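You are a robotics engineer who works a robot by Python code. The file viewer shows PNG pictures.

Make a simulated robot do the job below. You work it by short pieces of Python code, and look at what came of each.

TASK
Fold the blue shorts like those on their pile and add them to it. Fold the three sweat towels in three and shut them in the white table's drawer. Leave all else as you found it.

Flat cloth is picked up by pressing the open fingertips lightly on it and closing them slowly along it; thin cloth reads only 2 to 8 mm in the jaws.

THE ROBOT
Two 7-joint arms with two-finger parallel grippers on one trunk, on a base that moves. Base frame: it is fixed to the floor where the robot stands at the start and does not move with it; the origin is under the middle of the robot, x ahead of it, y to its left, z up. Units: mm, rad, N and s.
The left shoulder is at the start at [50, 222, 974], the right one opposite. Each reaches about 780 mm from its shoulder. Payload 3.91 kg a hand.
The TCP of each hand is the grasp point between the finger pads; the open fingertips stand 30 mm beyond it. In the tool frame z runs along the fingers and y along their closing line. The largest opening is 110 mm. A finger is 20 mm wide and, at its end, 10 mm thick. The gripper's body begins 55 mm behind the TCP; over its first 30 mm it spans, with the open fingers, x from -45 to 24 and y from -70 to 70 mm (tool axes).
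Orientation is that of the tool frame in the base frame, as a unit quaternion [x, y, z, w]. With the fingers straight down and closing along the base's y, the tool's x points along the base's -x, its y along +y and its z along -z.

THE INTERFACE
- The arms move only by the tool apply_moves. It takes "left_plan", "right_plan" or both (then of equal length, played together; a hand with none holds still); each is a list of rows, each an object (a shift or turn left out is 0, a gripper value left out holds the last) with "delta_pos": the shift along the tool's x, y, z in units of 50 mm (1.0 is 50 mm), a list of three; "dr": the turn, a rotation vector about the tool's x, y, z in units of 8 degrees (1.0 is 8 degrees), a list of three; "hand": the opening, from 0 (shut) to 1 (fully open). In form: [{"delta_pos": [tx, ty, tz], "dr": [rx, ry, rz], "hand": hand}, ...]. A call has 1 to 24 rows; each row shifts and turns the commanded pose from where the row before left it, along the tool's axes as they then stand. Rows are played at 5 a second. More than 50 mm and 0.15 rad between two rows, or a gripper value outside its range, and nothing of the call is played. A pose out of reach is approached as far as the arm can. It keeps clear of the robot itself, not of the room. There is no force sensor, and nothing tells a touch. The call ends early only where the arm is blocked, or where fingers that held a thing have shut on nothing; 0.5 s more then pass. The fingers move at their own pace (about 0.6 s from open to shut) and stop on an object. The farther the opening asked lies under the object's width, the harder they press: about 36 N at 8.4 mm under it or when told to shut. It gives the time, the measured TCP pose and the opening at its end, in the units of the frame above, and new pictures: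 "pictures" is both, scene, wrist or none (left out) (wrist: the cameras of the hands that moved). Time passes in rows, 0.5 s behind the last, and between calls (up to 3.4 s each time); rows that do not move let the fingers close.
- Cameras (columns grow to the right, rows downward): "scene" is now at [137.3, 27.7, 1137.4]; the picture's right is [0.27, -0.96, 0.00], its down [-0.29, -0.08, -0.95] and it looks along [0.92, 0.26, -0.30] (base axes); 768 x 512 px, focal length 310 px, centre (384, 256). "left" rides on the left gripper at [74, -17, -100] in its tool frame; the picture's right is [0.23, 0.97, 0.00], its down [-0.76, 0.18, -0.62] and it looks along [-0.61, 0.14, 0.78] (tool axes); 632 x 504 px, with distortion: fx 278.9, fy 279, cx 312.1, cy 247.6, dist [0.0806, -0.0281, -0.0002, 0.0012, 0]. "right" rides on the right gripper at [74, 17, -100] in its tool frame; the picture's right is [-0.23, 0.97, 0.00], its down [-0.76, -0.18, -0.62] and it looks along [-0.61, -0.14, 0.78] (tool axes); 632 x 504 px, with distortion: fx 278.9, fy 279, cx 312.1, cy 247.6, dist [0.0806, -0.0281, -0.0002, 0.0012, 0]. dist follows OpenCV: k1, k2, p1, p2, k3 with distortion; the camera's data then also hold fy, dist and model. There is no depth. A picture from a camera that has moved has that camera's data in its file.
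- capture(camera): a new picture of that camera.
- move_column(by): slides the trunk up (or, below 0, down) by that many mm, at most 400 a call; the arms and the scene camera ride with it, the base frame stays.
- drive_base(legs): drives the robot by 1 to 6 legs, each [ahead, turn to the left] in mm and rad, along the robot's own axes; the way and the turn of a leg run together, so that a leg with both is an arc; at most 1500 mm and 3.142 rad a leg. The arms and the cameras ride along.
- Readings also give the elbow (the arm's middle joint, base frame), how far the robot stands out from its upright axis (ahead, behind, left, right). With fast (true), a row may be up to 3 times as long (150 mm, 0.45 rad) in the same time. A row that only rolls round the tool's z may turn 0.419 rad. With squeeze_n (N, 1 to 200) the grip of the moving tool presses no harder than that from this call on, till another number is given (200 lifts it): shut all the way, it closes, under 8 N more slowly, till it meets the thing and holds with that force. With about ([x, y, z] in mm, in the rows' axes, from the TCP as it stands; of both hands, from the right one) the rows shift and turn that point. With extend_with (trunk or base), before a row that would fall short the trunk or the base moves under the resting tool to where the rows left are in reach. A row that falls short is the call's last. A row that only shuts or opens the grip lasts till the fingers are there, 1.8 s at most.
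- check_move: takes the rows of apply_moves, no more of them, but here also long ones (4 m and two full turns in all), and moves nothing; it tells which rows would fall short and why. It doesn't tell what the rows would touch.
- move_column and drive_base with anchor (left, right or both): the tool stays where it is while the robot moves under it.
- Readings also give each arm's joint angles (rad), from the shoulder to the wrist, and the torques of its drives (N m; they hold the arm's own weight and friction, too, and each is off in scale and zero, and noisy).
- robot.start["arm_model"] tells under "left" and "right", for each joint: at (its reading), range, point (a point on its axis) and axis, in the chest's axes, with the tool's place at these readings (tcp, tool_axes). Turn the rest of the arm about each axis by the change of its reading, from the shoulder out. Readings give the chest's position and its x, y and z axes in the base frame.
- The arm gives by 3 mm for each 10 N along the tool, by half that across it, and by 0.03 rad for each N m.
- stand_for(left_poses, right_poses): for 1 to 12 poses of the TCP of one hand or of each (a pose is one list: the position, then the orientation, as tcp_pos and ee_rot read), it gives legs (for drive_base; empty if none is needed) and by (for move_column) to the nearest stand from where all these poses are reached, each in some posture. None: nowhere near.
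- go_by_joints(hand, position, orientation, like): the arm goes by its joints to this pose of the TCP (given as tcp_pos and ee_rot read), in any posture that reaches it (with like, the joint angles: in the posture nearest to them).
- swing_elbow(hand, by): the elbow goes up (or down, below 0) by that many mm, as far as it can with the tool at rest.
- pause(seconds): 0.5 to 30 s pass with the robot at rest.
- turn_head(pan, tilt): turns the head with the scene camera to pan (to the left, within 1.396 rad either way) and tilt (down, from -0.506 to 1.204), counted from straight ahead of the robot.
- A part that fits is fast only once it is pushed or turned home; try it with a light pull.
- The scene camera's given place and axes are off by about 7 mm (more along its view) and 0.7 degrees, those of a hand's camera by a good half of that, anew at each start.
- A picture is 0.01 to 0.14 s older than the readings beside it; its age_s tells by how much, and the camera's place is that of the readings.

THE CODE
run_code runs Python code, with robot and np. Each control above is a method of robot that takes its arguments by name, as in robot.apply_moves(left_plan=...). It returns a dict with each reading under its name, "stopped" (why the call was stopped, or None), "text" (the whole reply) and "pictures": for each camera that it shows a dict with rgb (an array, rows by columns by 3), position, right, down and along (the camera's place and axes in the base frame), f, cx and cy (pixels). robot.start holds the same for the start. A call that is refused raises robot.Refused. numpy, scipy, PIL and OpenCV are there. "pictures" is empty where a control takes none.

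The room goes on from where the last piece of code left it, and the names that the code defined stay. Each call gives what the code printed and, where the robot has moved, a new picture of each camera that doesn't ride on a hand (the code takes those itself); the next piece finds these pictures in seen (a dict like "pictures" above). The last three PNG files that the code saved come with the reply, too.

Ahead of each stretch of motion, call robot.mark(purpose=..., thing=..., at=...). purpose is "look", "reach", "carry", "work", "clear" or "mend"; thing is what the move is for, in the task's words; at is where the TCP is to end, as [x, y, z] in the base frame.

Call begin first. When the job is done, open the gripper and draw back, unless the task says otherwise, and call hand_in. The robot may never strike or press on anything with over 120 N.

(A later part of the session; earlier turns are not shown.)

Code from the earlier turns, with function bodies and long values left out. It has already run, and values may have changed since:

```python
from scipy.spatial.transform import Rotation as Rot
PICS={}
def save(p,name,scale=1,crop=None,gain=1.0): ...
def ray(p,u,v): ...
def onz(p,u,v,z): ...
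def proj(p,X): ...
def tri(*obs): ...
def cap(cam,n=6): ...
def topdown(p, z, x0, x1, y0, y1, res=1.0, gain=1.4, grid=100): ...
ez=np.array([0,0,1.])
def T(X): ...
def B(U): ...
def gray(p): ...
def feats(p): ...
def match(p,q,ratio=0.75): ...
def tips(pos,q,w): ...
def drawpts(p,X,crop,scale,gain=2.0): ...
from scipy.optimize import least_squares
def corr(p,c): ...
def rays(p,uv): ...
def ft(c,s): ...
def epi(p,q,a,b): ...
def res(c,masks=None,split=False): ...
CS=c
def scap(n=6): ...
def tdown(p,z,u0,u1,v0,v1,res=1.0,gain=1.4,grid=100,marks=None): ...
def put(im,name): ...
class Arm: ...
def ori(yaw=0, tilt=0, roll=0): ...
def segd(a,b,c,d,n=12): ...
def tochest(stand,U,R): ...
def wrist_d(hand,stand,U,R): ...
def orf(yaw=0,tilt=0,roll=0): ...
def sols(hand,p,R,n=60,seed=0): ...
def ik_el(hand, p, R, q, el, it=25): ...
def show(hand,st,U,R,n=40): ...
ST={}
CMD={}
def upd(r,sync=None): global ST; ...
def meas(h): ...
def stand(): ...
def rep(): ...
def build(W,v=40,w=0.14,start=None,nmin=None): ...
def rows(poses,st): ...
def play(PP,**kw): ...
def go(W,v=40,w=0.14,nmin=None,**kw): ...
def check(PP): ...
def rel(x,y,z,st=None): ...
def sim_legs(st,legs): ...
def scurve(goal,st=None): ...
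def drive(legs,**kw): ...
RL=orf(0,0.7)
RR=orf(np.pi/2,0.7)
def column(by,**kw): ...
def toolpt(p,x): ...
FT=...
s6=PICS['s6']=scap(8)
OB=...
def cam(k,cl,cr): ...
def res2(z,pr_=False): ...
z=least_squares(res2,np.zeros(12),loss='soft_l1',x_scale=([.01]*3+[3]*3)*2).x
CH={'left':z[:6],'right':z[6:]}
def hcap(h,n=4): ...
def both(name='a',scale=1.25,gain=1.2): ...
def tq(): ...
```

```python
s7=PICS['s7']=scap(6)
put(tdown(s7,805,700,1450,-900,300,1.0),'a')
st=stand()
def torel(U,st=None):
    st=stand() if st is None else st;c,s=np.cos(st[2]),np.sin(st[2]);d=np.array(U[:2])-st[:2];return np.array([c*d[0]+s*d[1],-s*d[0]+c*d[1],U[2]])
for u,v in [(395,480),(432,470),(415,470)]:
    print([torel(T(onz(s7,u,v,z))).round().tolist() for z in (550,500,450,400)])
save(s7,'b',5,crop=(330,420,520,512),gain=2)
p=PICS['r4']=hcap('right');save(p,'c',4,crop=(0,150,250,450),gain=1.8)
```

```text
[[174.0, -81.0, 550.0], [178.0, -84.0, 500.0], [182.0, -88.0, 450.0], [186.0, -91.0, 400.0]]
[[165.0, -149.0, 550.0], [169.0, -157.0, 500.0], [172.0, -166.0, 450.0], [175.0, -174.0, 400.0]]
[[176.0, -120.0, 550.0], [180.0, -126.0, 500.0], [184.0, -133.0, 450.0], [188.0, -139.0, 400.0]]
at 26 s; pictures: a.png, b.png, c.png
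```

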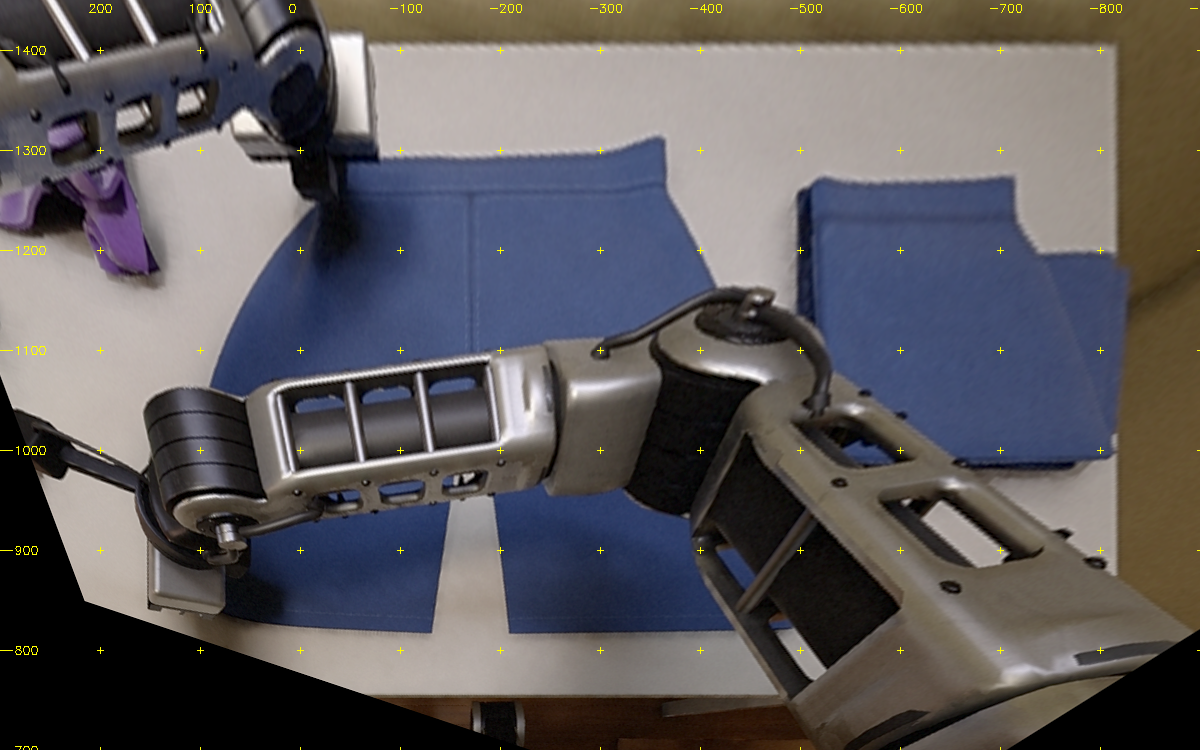

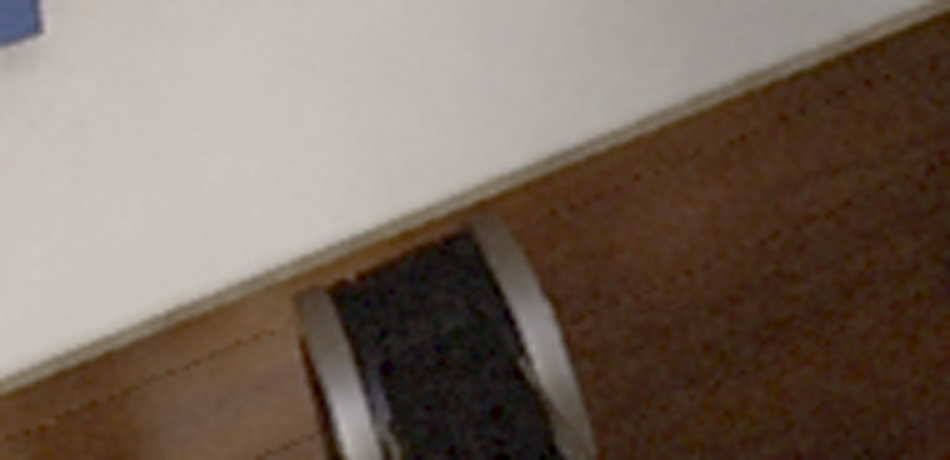

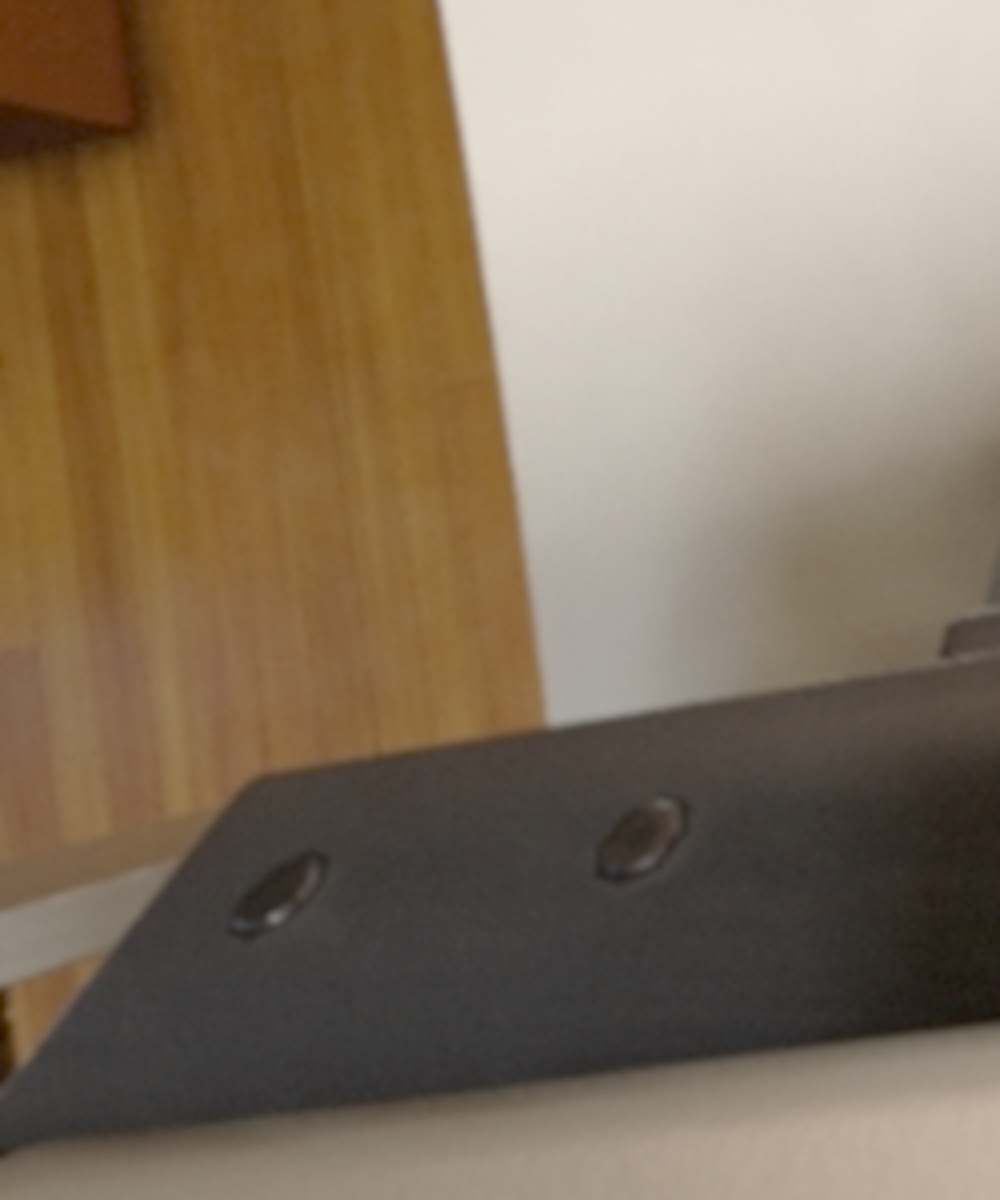

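```python
r1=corr(PICS['r1'],CH['right'])
def ony(p,u,v,y):
    o,d=ray(p,u,v);return o+d*(y-o[1])/d[1]
for y in (155,165): print('outer plate inner-front edge',y,[ony(r1,u/5,150+v/5,y).round().tolist() for u,v in [(0,180),(200,205),(400,235),(590,250)]])
for y in (60,70,80): print('inner plate inner-front edge',y,[ony(r1,u/5,150+v/5,y).round().tolist() for u,v in [(0,615),(200,600),(400,580),(620,560)]])
print('cover',[ony(r1,u/5,150+v/5,153).round().tolist() for u,v in [(570,260),(890,305)]])
def tip(R): # lowest pinch point relative to the TCP
    return R@np.array([-5,0,28.])
def arc(c0,c1,H,ths):
    c0,c1=np.array(c0,float),np.array(c1,float)
    return [c0+(c1-c0)*(1-np.cos(t))/2+ez*H*np.sin(t) for t in ths]
def rotz(R,a): return R@Rot.from_euler('z',a).as_matrix()
ths=np.radians([12,30,50,70,90,110,130,150,165,180])
fr=(1-np.cos(ths))/2
RLs=[rotz(orf(-0.15*f,0.7+0.08*f),0.45*f) for f in fr]
RRs=[orf(np.pi/2,0.7+0.55*max(0,(f-0.33)/0.67)) for f in fr]
cL=arc(CMD['left'][0]+tip(RL)+[0,0,3],(1278,-303,828),100,ths)
cR=arc(CMD['right'][0]+tip(RR)+[0,0,3],(872,-458,835),215,ths)
WL=[(c-tip(R),R,0) for c,R in zip(cL,RLs)];WR=[(c-tip(R),R,0) for c,R in zip(cR,RRs)]
st2=(593,-127,-0.5,1120)
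for a,b in zip(WL,WR): print(a[0].round(),b[0].round(),round(wrist_d('left',stand(),a[0],a[1])[0]),round(wrist_d('left',st2,a[0],a[1])[0]),round(wrist_d('right',st2,b[0],b[1])[0]),tochest(st2,b[0],b[1])[0].round())
PP1=build({'left':WL[:4],'right':WR[:4]},v=25);check(PP1)
```

```text
outer plate inner-front edge 155 [[22.0, 155.0, 827.0], [29.0, 155.0, 797.0], [34.0, 155.0, 758.0], [50.0, 155.0, 721.0]]
outer plate inner-front edge 165 [[-5.0, 165.0, 807.0], [3.0, 165.0, 775.0], [8.0, 165.0, 732.0], [26.0, 165.0, 692.0]]
inner plate inner-front edge 60 [[114.0, 60.0, 902.0], [116.0, 60.0, 880.0], [126.0, 60.0, 859.0], [137.0, 60.0, 828.0]]
inner plate inner-front edge 70 [[25.0, 70.0, 839.0], [28.0, 70.0, 808.0], [42.0, 70.0, 780.0], [57.0, 70.0, 736.0]]
inner plate inner-front edge 80 [[-64.0, 80.0, 776.0], [-60.0, 80.0, 737.0], [-42.0, 80.0, 700.0], [-22.0, 80.0, 645.0]]
cover [[45.0, 153.0, 722.0], [64.0, 153.0, 613.0]]
[1263.  -37.  853.] [871. 104. 877.] 538 423 482 [ 133.  336. -243.]
[1263.  -52.  884.] [871.  71. 942.] 536 418 452 [ 149.  307. -178.]
[1263.  -82.  912.] [ 871.    6. 1002.] 539 418 412 [ 180.  250. -118.]
[1263. -123.  933.] [ 871.  -82. 1043.] 549 427 376 [222. 173. -77.]
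[1262. -168.  942.] [ 872. -184. 1059.] 565 442 348 [272.  83. -61.]
[1262. -214.  939.] [ 872. -287. 1048.] 585 462 357 [321.  -7. -72.]
[1262. -255.  924.] [ 872. -377. 1012.] 605 483 397 [ 364.  -86. -108.]
[1262. -285.  900.] [ 872. -443.  956.] 623 503 448 [ 396. -144. -164.]
[1261. -298.  877.] [ 872. -473.  904.] 634 515 484 [ 411. -170. -216.]
[1261. -303.  851.] [ 872. -483.  849.] 641 523 512 [ 416. -179. -271.]
13 rows: every row is in reach
at 26 s; pictures: scene
```

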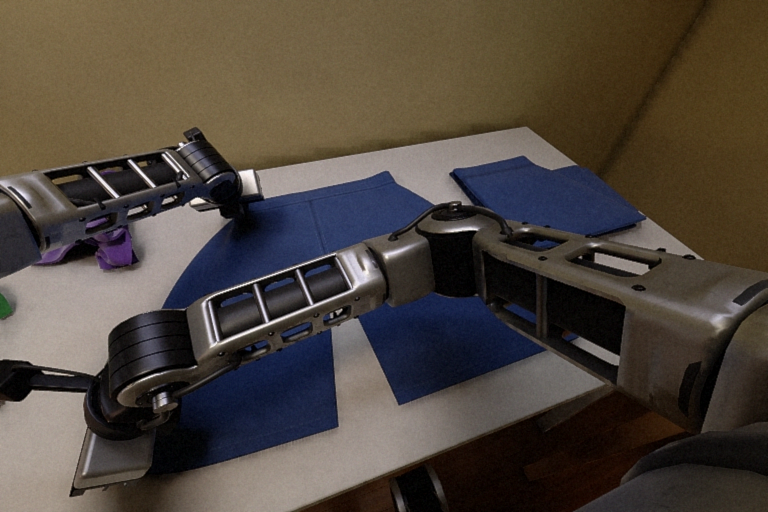

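```python
robot.mark(purpose='work',thing='the blue shorts',at=B(WL[3][0]).tolist())
play(PP1);rep();both()
```

```text
t 29.5 stopped None stand [ 590.29 -119.31    0.02 1118.9 ]
  left [1261.8 -122.4  932.7] err [-0.7  0.1  0. ] rot err 0.008 grip 6.3 q [ 1.57 -0.02 -1.78  0.84  1.1  -0.95 -2.27] el [ 930.   83. 1116.]
  right [ 871.2  -80.9 1043.2] err [-0.1  0.6 -0.3] rot err 0.004 grip 4.2 q [ 1.38  0.52 -1.1   2.3  -1.59  1.28  0.21] el [ 910. -467. 1077.]
at 31 s; pictures: scene, a.png
```

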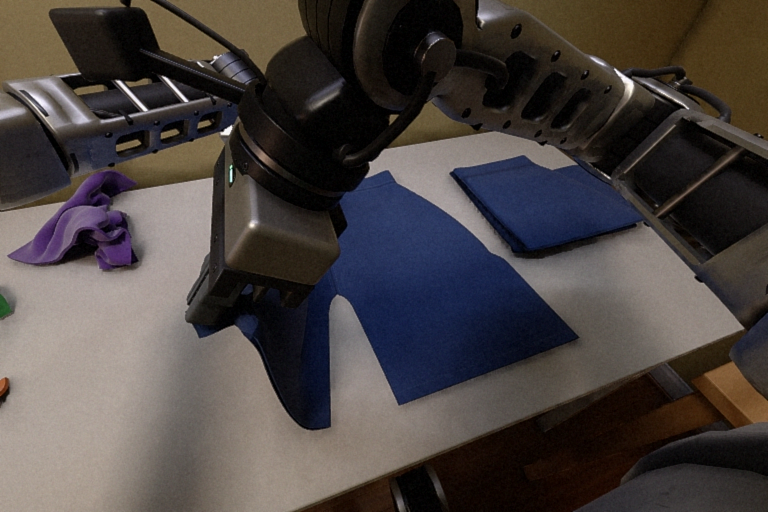

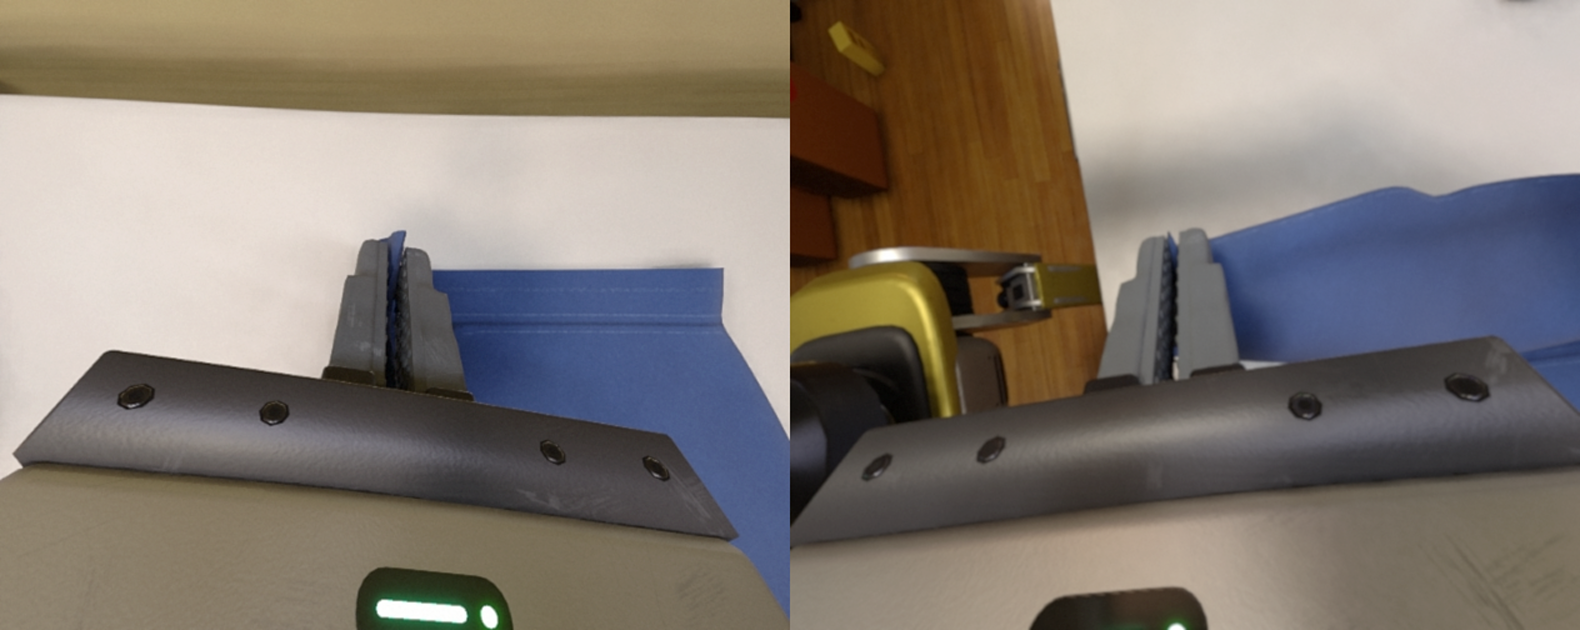

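```python
robot.mark(purpose='work',thing='the blue shorts',at=B(WL[4][0]).tolist())
PP=build({'left':WL[4:5],'right':WR[4:5]},v=28);check(PP)
if play(PP):
    keep={h:list(CMD[h]) for h in CMD}
    r=drive([[-15,-0.46]],anchor='both');print(r['text'])
    print([ (meas(h)[0]-keep[h][0]).round(1) for h in keep])
    PP2=build({'left':WL[5:],'right':WR[5:]},v=25);check(PP2)
    both()
```

```text
4 rows: every row is in reach
t 41.3 stopped stopped in leg 1: the robot was blocked; the commanded pose is now the measured one stand [ 577.72 -118.45   -0.21 1118.9 ]
  left [1258.  -175.2  941.5] err [0. 0. 0.] rot err 0.000 grip 6.3 q [ 1.62  0.22 -1.81  1.07  1.03 -1.03 -2.15] el [ 972.   71. 1130.]
  right [ 867.7 -186.  1058. ] err [0. 0. 0.] rot err 0.000 grip 4.2 q [ 1.24  0.67 -0.94  2.22 -1.3   1.25 -0.28] el [ 771. -564. 1050.]
t: 41.3
left_tcp_pos: [1231.8, -309.7, 941.5]
left_ee_rot: [0.912, -0.194, 0.361, -0.005]
left_grip_width: 6.3
left_joint angles: [1.623, 0.223, -1.815, 1.075, 1.033, -1.031, -2.149]
left_joint torques: [17.64, -0.82, 5.48, 0.07, -0.55, 0.19, -0.05]
left_elbow: [974.0, -34.0, 1130.0]
right_tcp_pos: [842.6, -278.4, 1058.0]
right_ee_rot: [0.681, 0.609, 0.304, -0.27]
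right_grip_width: 4.2
right_joint angles: [1.236, 0.67, -0.942, 2.222, -1.302, 1.248, -0.283]
right_joint torques: [10.95, 1.47, 5.46, -0.94, 0.28, -0.79, -0.02]
right_elbow: [706.0, -644.0, 1050.0]
trunk travel left (down, up): [-361.0, 122.0]
robot x, y, heading: [561.6, -180.0, -0.319]
stands out: [700.0, 290.0, 340.0, 460.0]
chest position: [561.2, -179.7, 1118.9]
chest axes: [[0.9486, -0.3164, 0.0009], [0.3164, 0.9486, 0.0], [-0.0009, 0.0003, 1.0]]
head pan, tilt: [-0.349, 0.848]
stopped in leg 1: the robot was blocked; the commanded pose is now the measured one
[array([-4.3, -6.7, -0.4]), array([-3.8, -1.6, -0.9])]
17 rows: left hand would fall short: row 14, 15, 16 (row 14: joint 2 at its end (1 is at the shoulder); short by 11.0 mm and 0.017 rad; the last pose is in reach with the trunk moved by -100.0 mm; with extend_with the robot looks for a place from which the rows are in reach)
at 42 s; pictures: scene, a.png
```

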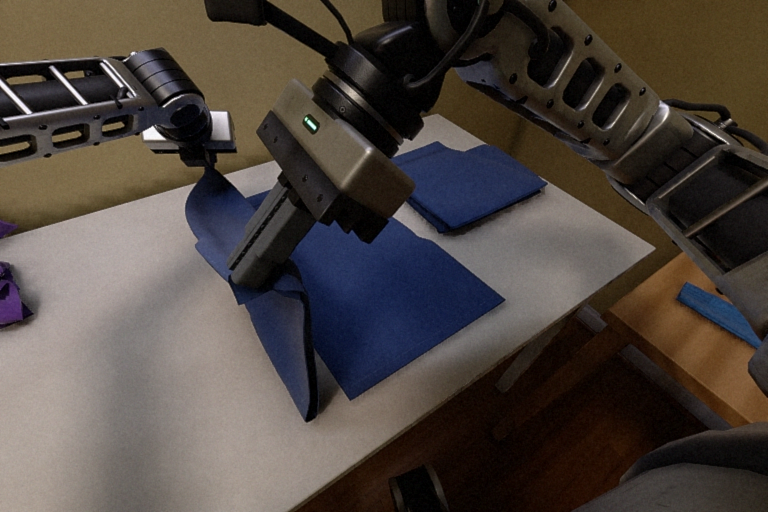

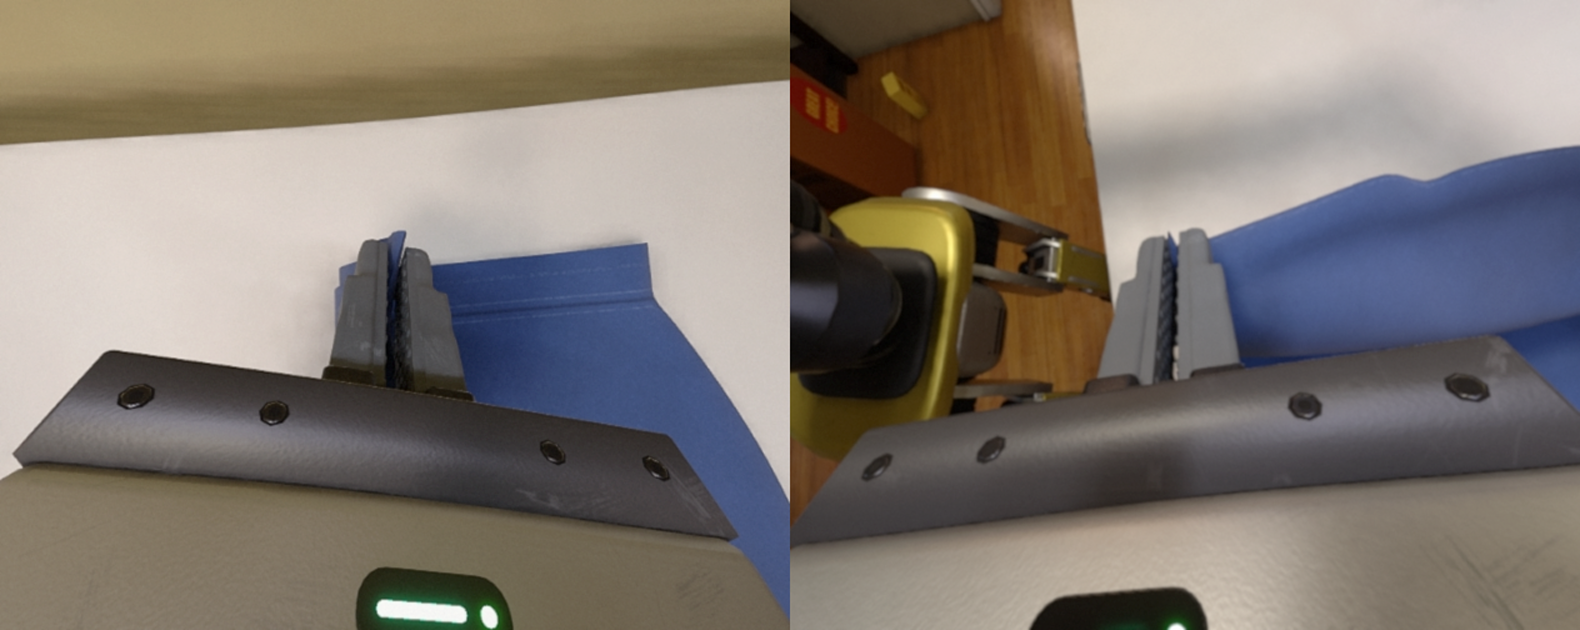

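```python
ths2=np.radians([110,130,150,165,180]);f2=(np.cos(np.radians(90))-np.cos(ths2))
RLs2=[rotz(orf(-0.075-0.425*f,0.74+0.31*f),0.225+0.2*f) for f in f2]
cL2=[c for c in arc((1278,-37,805),(1278,-303,826),100,ths2)]
WL2=[(c-tip(R),R,0) for c,R in zip(cL2,RLs2)]
for a in WL2: print(a[0].round(),round(wrist_d('left',stand(),a[0],a[1])[0]))
PP2=build({'left':WL2,'right':WR[5:]},v=25);check(PP2)
def lowest(p,R,g=0):
    pts=[[sx*10,sy*(g/2+10),30] for sx in(-1,1) for sy in(-1,1)]+[[x,y,z] for x in(-45,24) for y in(-70,70) for z in(-55,-85)]+[[x,y,z] for x in (55,105) for y in (-40,40) for z in(-90,-135)]
    Z=(p+np.array(pts)@R.T)[:,2];return Z[:4].min().round(1),Z[4:12].min().round(1),Z[12:].min().round(1)
print(lowest(*WL2[-1][:2],40),lowest(*WR[-1][:2],40))
```

```text
[1260. -213.  935.] 527
[1259. -250.  919.] 533
[1258. -278.  893.] 545
[1258. -290.  870.] 555
[1258. -294.  844.] 564
17 rows: every row is in reach
(np.float64(810.3), np.float64(810.7), np.float64(917.8)) (np.float64(829.6), np.float64(823.2), np.float64(929.1))
at 42 s; pictures: scene
```

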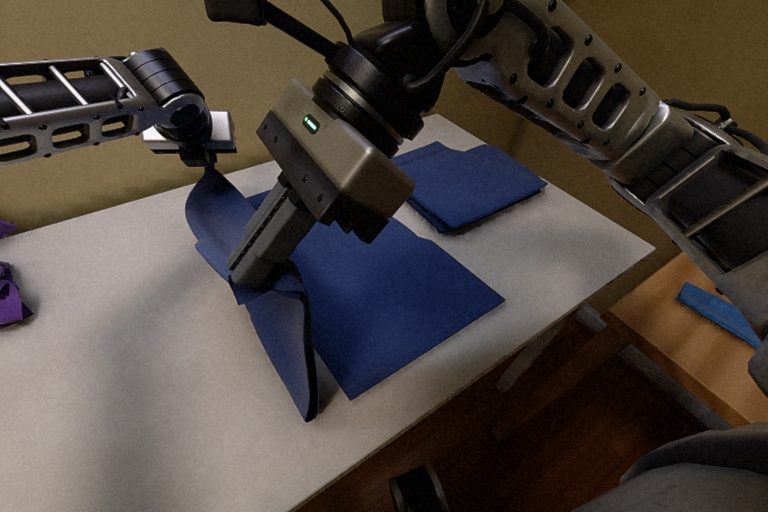

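```python
RLs2=[rotz(orf(-0.075-0.425*f,0.74+0.28*f),0.225+0.05*f) for f in f2]
cL2=[c for c in arc((1278,-37,805),(1278,-301,836),95,ths2)]
WL2=[(c-tip(R),R,0) for c,R in zip(cL2,RLs2)]
print(lowest(*WL2[-1][:2],40))
PP2=build({'left':WL2,'right':WR[5:]},v=25)
if 'every row' in check(PP2)['text']:
    robot.mark(purpose='work',thing='the blue shorts',at=B(WL2[-1][0]).tolist())
    play(PP2);rep();both()
    s8=scap();put(tdown(s8,810,700,1450,-900,300,1.0),'b')
```

```text
(np.float64(823.9), np.float64(830.4), np.float64(937.7))
17 rows: every row is in reach
t 45.7 stopped None stand [ 577.61 -118.37   -0.21 1118.9 ]
  left [1256.7 -293.8  855.6] err [-2.  -1.9  0.8] rot err 0.007 grip 6.3 q [ 1.36 -0.02 -1.88  0.74  0.61 -0.48 -2.15] el [ 951.    1. 1052.]
  right [ 871.2 -481.8  849.1] err [-0.8  1.2  0.5] rot err 0.005 grip 4.5 q [ 0.43  1.09 -0.67  1.37 -0.73  1.58 -1.85] el [ 599. -615.  990.]
at 46 s; pictures: scene, a.png, b.png
```

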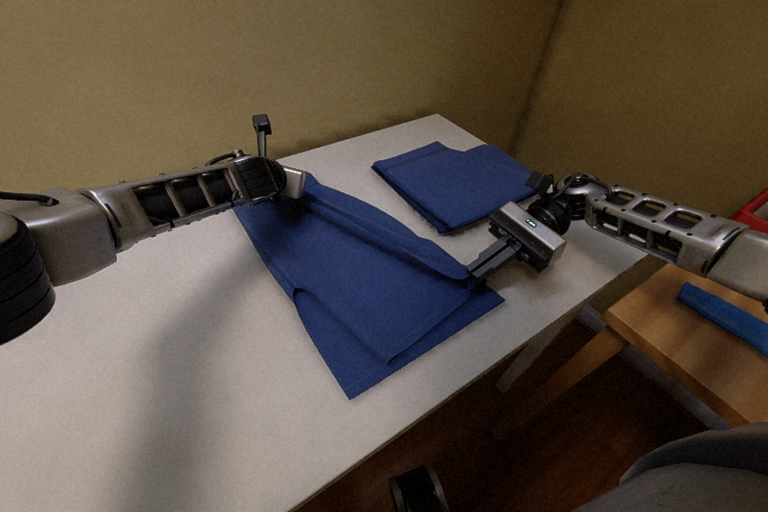

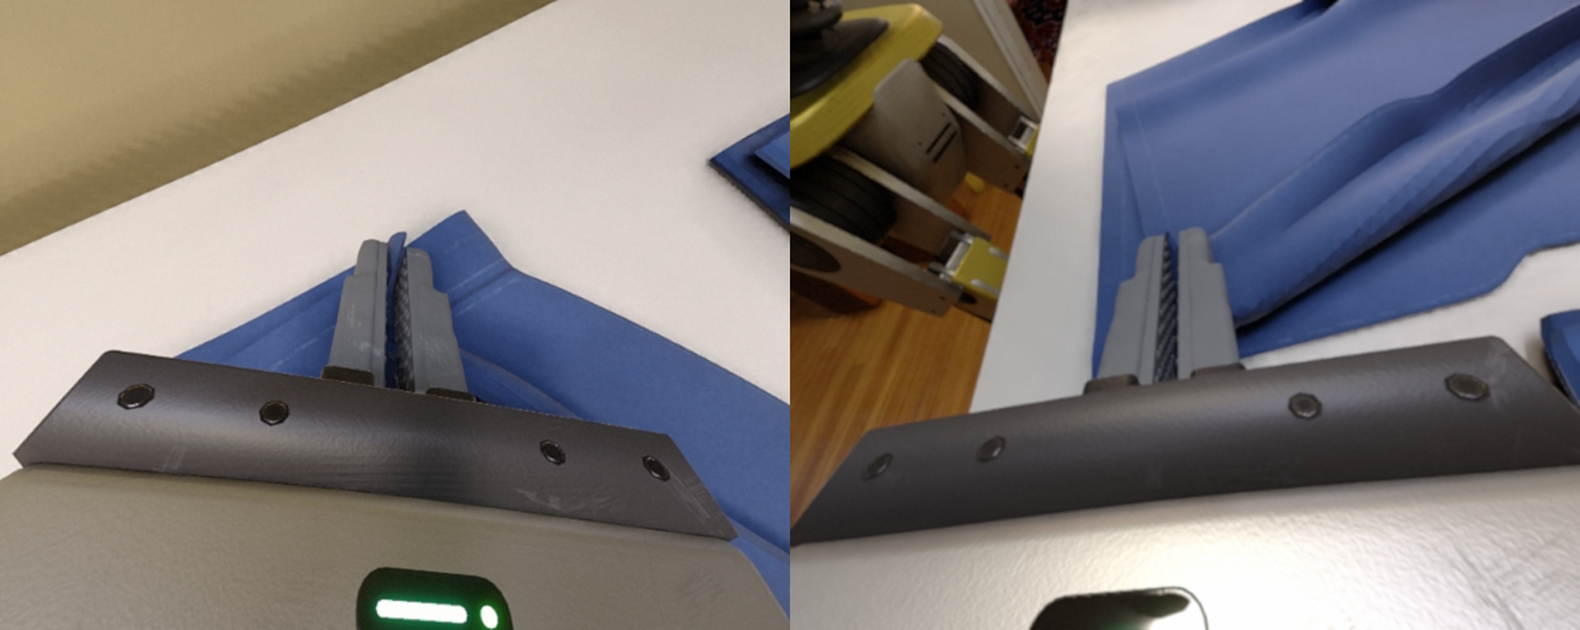

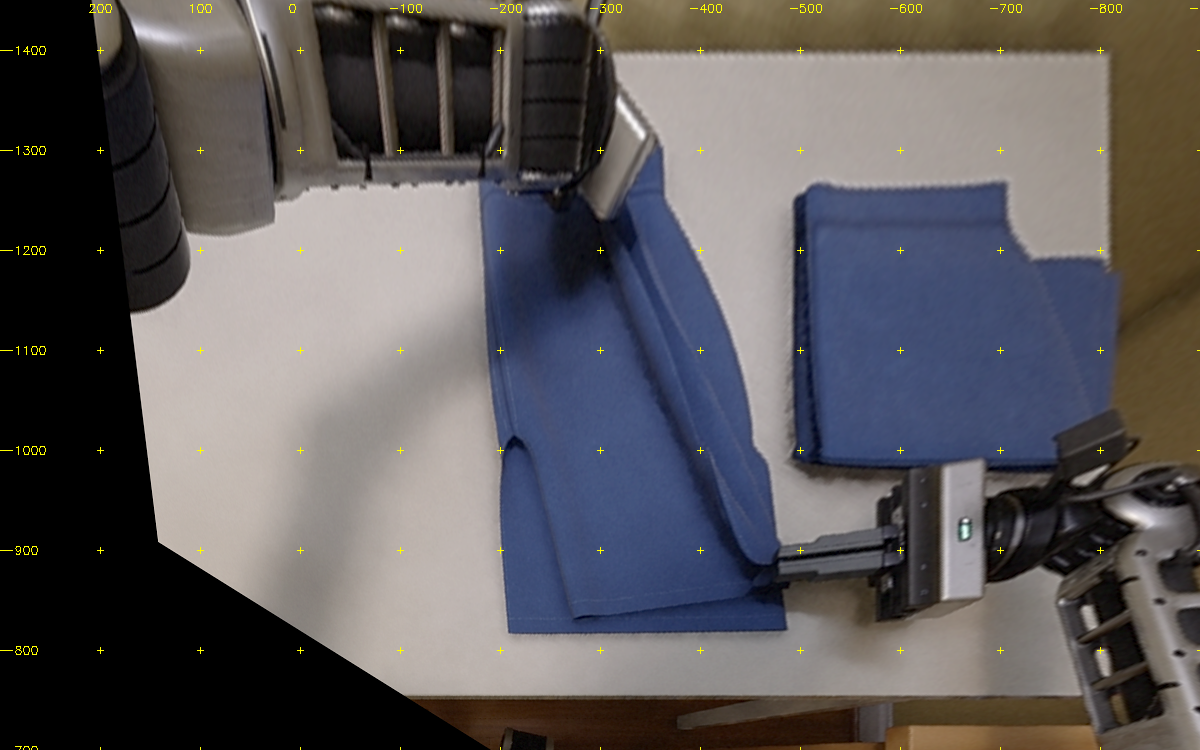

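```python
save(s8,'a',4,crop=(220,160,540,410),gain=2.0)
pr=hcap('right');save(pr,'b',3,crop=(220,0,632,330),gain=1.3)
pl=hcap('left');save(pl,'c',3,crop=(130,140,632,440),gain=1.5)
```

```text
at 46 s; pictures: a.png, b.png, c.png
```

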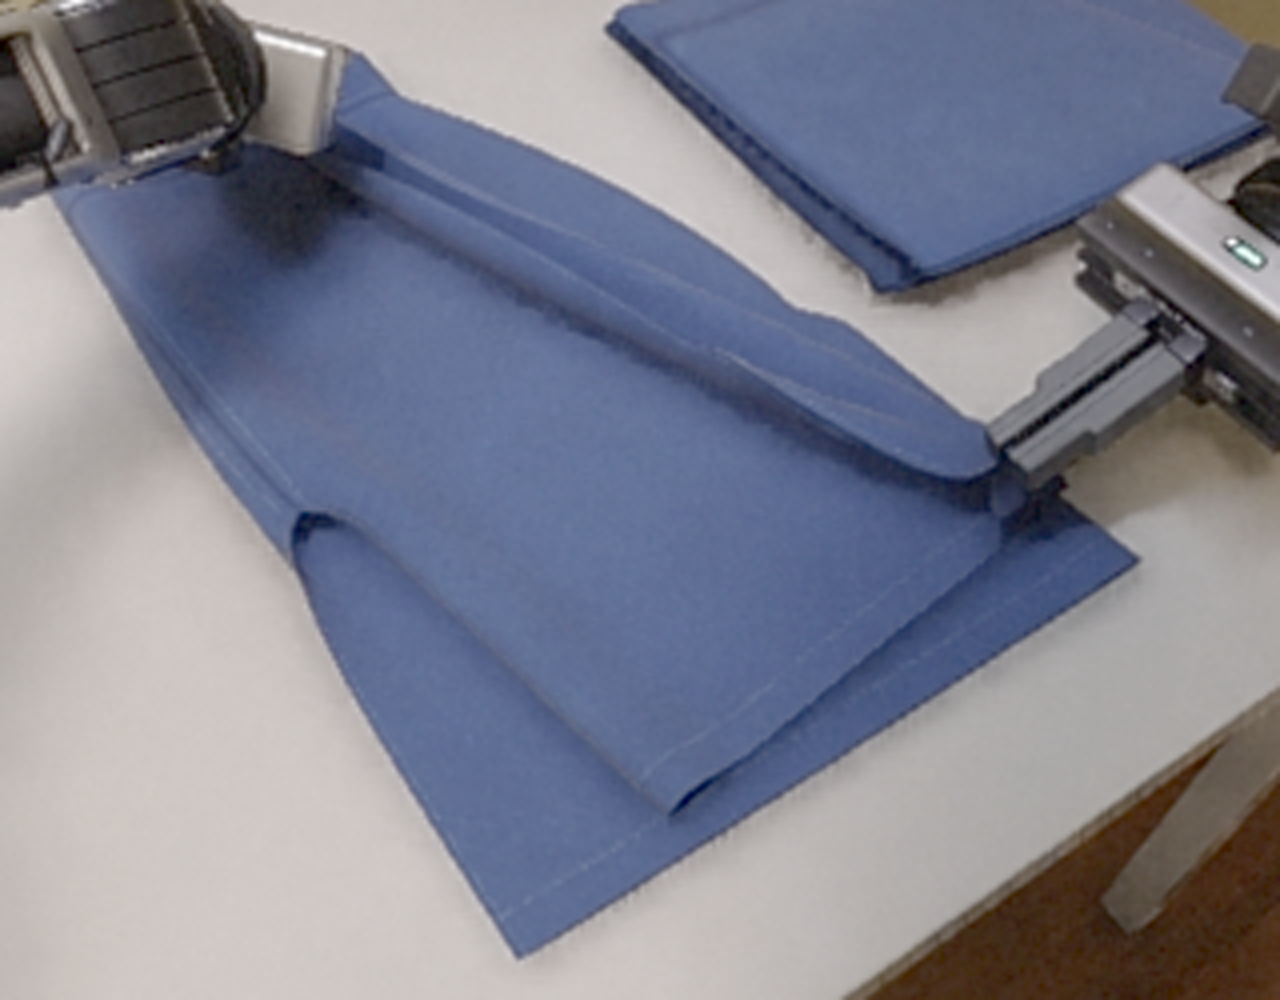

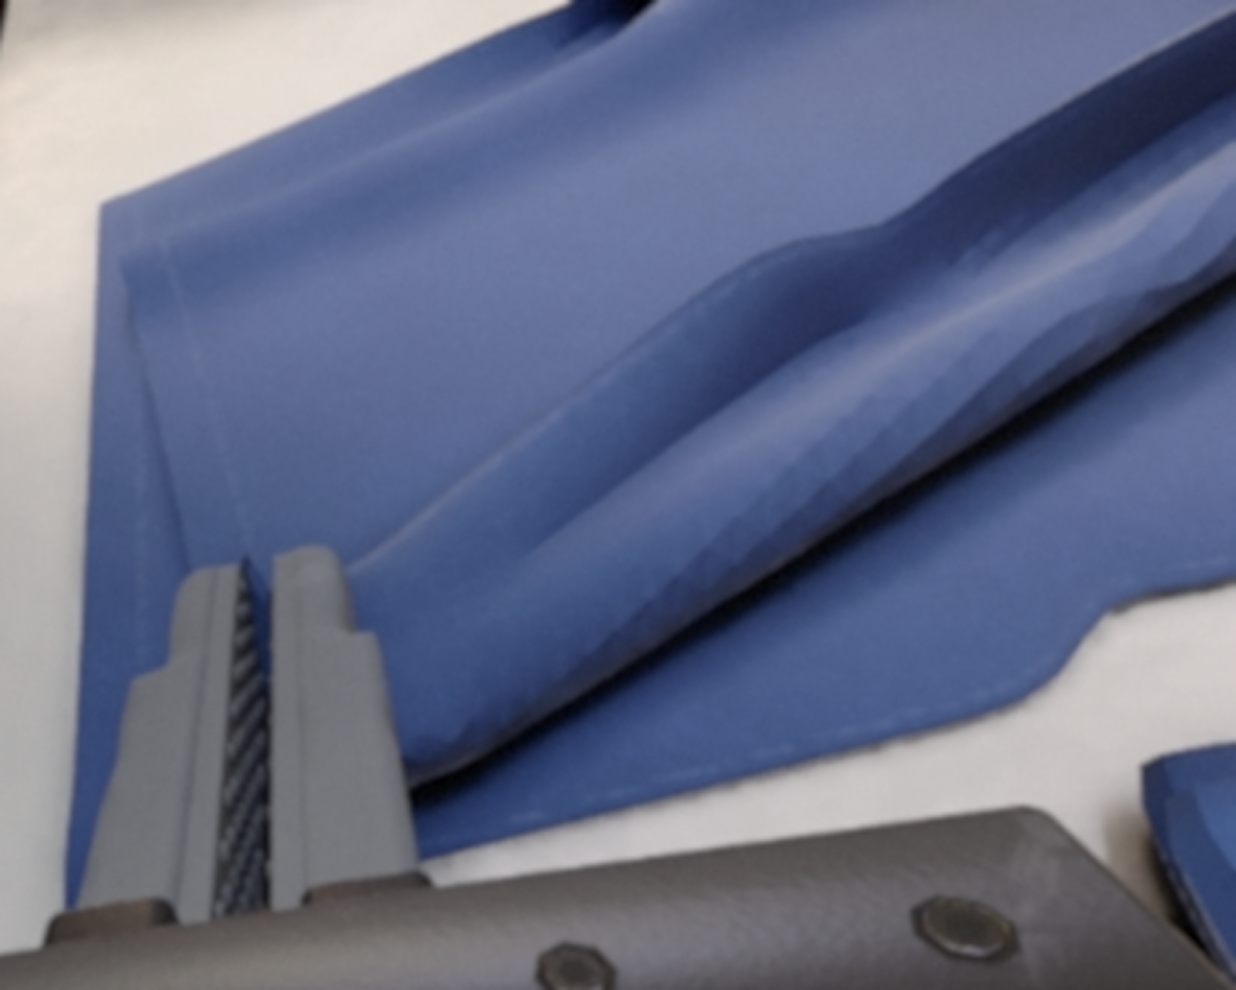

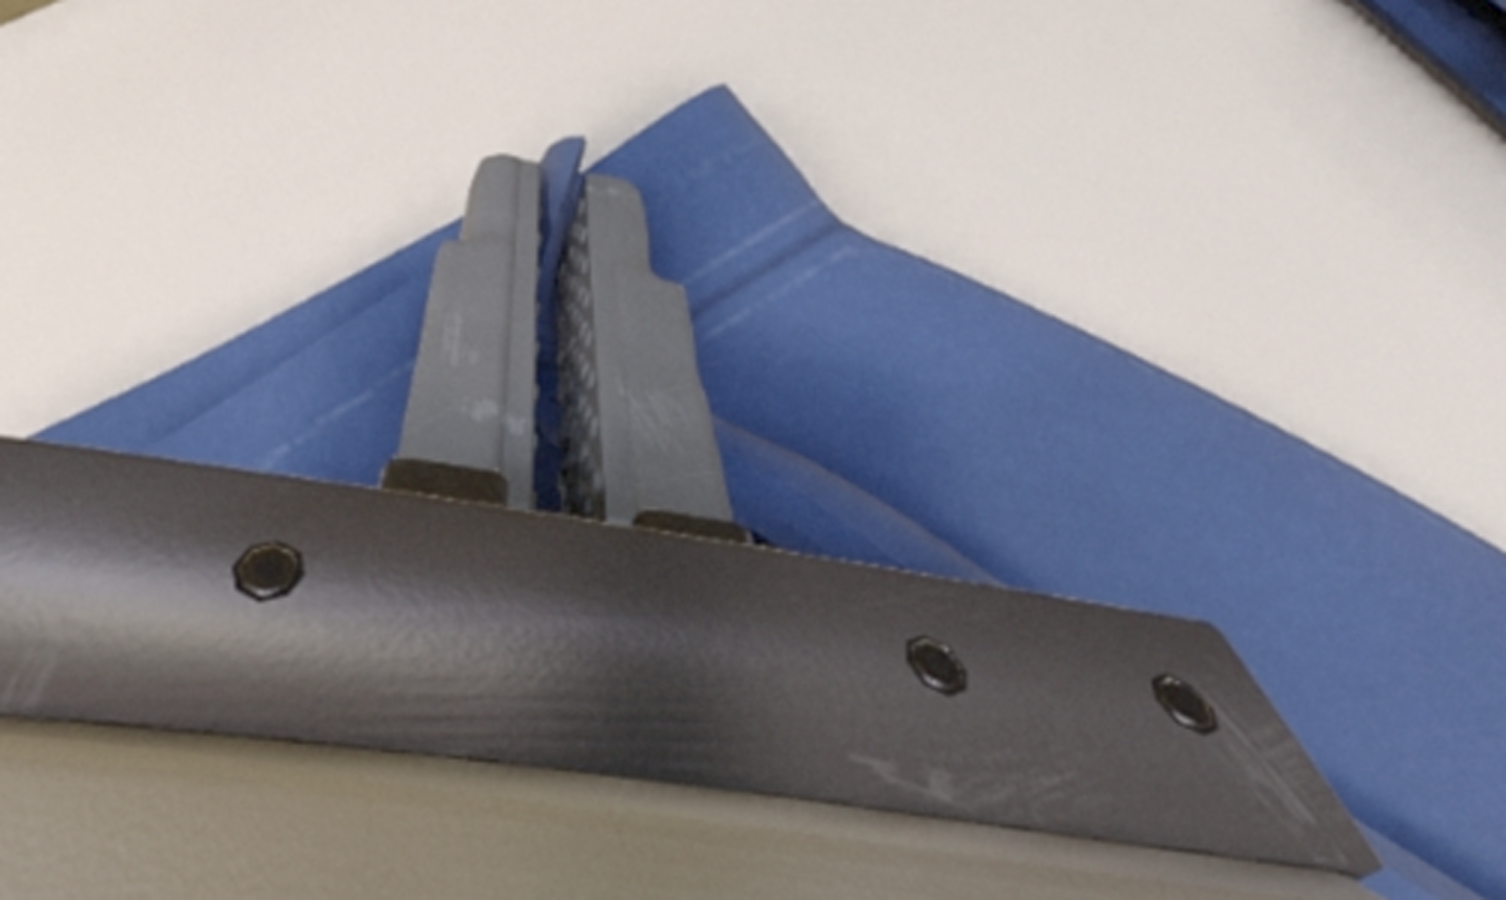

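```python
pL,pR=CMD['left'][0],CMD['right'][0]
robot.mark(purpose='clear',thing='the blue shorts',at=B([1200,-230,980]).tolist())
PP=build({'left':[(pL+[0,-2,2],None,45),(pL+[-5,-22,35],None,55),((1215,-270,960),orf(-0.35,0.9),60),((1130,-130,1010),orf(-0.1,0.75),60)],
          'right':[(pR+[0,-2,2],None,45),(pR+[0,-35,20],None,55),((880,-545,930),orf(1.3,1.05),60),((900,-540,990),orf(0.95,0.85),60)]},v=[30,20,35,40],nmin=[2.5,1,1,1])
if 'every row' in check(PP)['text']:
    play(PP);rep();both()
    s9=scap();put(tdown(s9,810,700,1450,-900,300,1.0,gain=1.8),'b');save(s9,'c',4,crop=(210,140,540,410),gain=2.0)
```

```text
12 rows: every row is in reach
!! t: 48.2
left_tcp_pos: [1187.3, -413.5, 947.1]
left_ee_rot: [0.858, -0.246, 0.441, 0.096]
left_grip_width: 59.4
left_joint angles: [1.578, 0.093, -1.796, 1.107, 0.784, -0.866, -1.95]
left_joint torques: [16.64, -1.32, 5.48, 0.11, -0.46, 0.18, -0.09]
left_elbow: [965.0, -72.0, 1113.0]
right_tcp_pos: [812.0, -633.8, 916.4]
right_ee_rot: [0.695, 0.497, 0.42, -0.305]
right_grip_width: 59.4
right_joint angles: [0.431, 1.342, -0.581, 1.477, -0.665, 1.475, -1.688]
right_joint torques: [7.08, 11.89, 5.95, 0.44, 0.85, 0.17, -0.08]
right_elbow: [493.0, -694.0, 1052.0]
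left joints allow a turn about the tool's z of: [1.396, -5.411]
right joints allow a turn about the tool's z of: [4.712, -1.571]
trunk travel left (down, up): [-358.0, 125.0]
robot x, y, heading: [561.5, -179.9, -0.321]
stands out: [700.0, 290.0, 300.0, 580.0]
chest position: [561.1, -179.5, 1115.9]
chest axes: [[0.9484, -0.317, 0.0009], [0.317, 0.9484, -0.0002], [-0.0008, 0.0005, 1.0]]
head pan, tilt: [-0.349, 0.848]
stopped in row 9 (right hand): the arm was blocked; the commanded pose is now the measured one
t 48.2 stopped stopped in row 9 (right hand): the arm was blocked; the commanded pose is now the measured one stand [ 577.61 -118.37   -0.21 1115.9 ]
  left [1224.9 -283.2  947.1] err [  94.9 -153.2  -62.9] rot err 0.381 grip 59.4 q [ 1.58  0.09 -1.8   1.11  0.78 -0.87 -1.95] el [ 967.   32. 1113.]
  right [ 875.6 -542.6  916.4] err [-24.4  -2.6 -73.6] rot err 0.469 grip 59.4 q [ 0.43  1.34 -0.58  1.48 -0.67  1.48 -1.69] el [ 565. -637. 1052.]
at 48 s; pictures: scene, a.png, b.png, c.png
```

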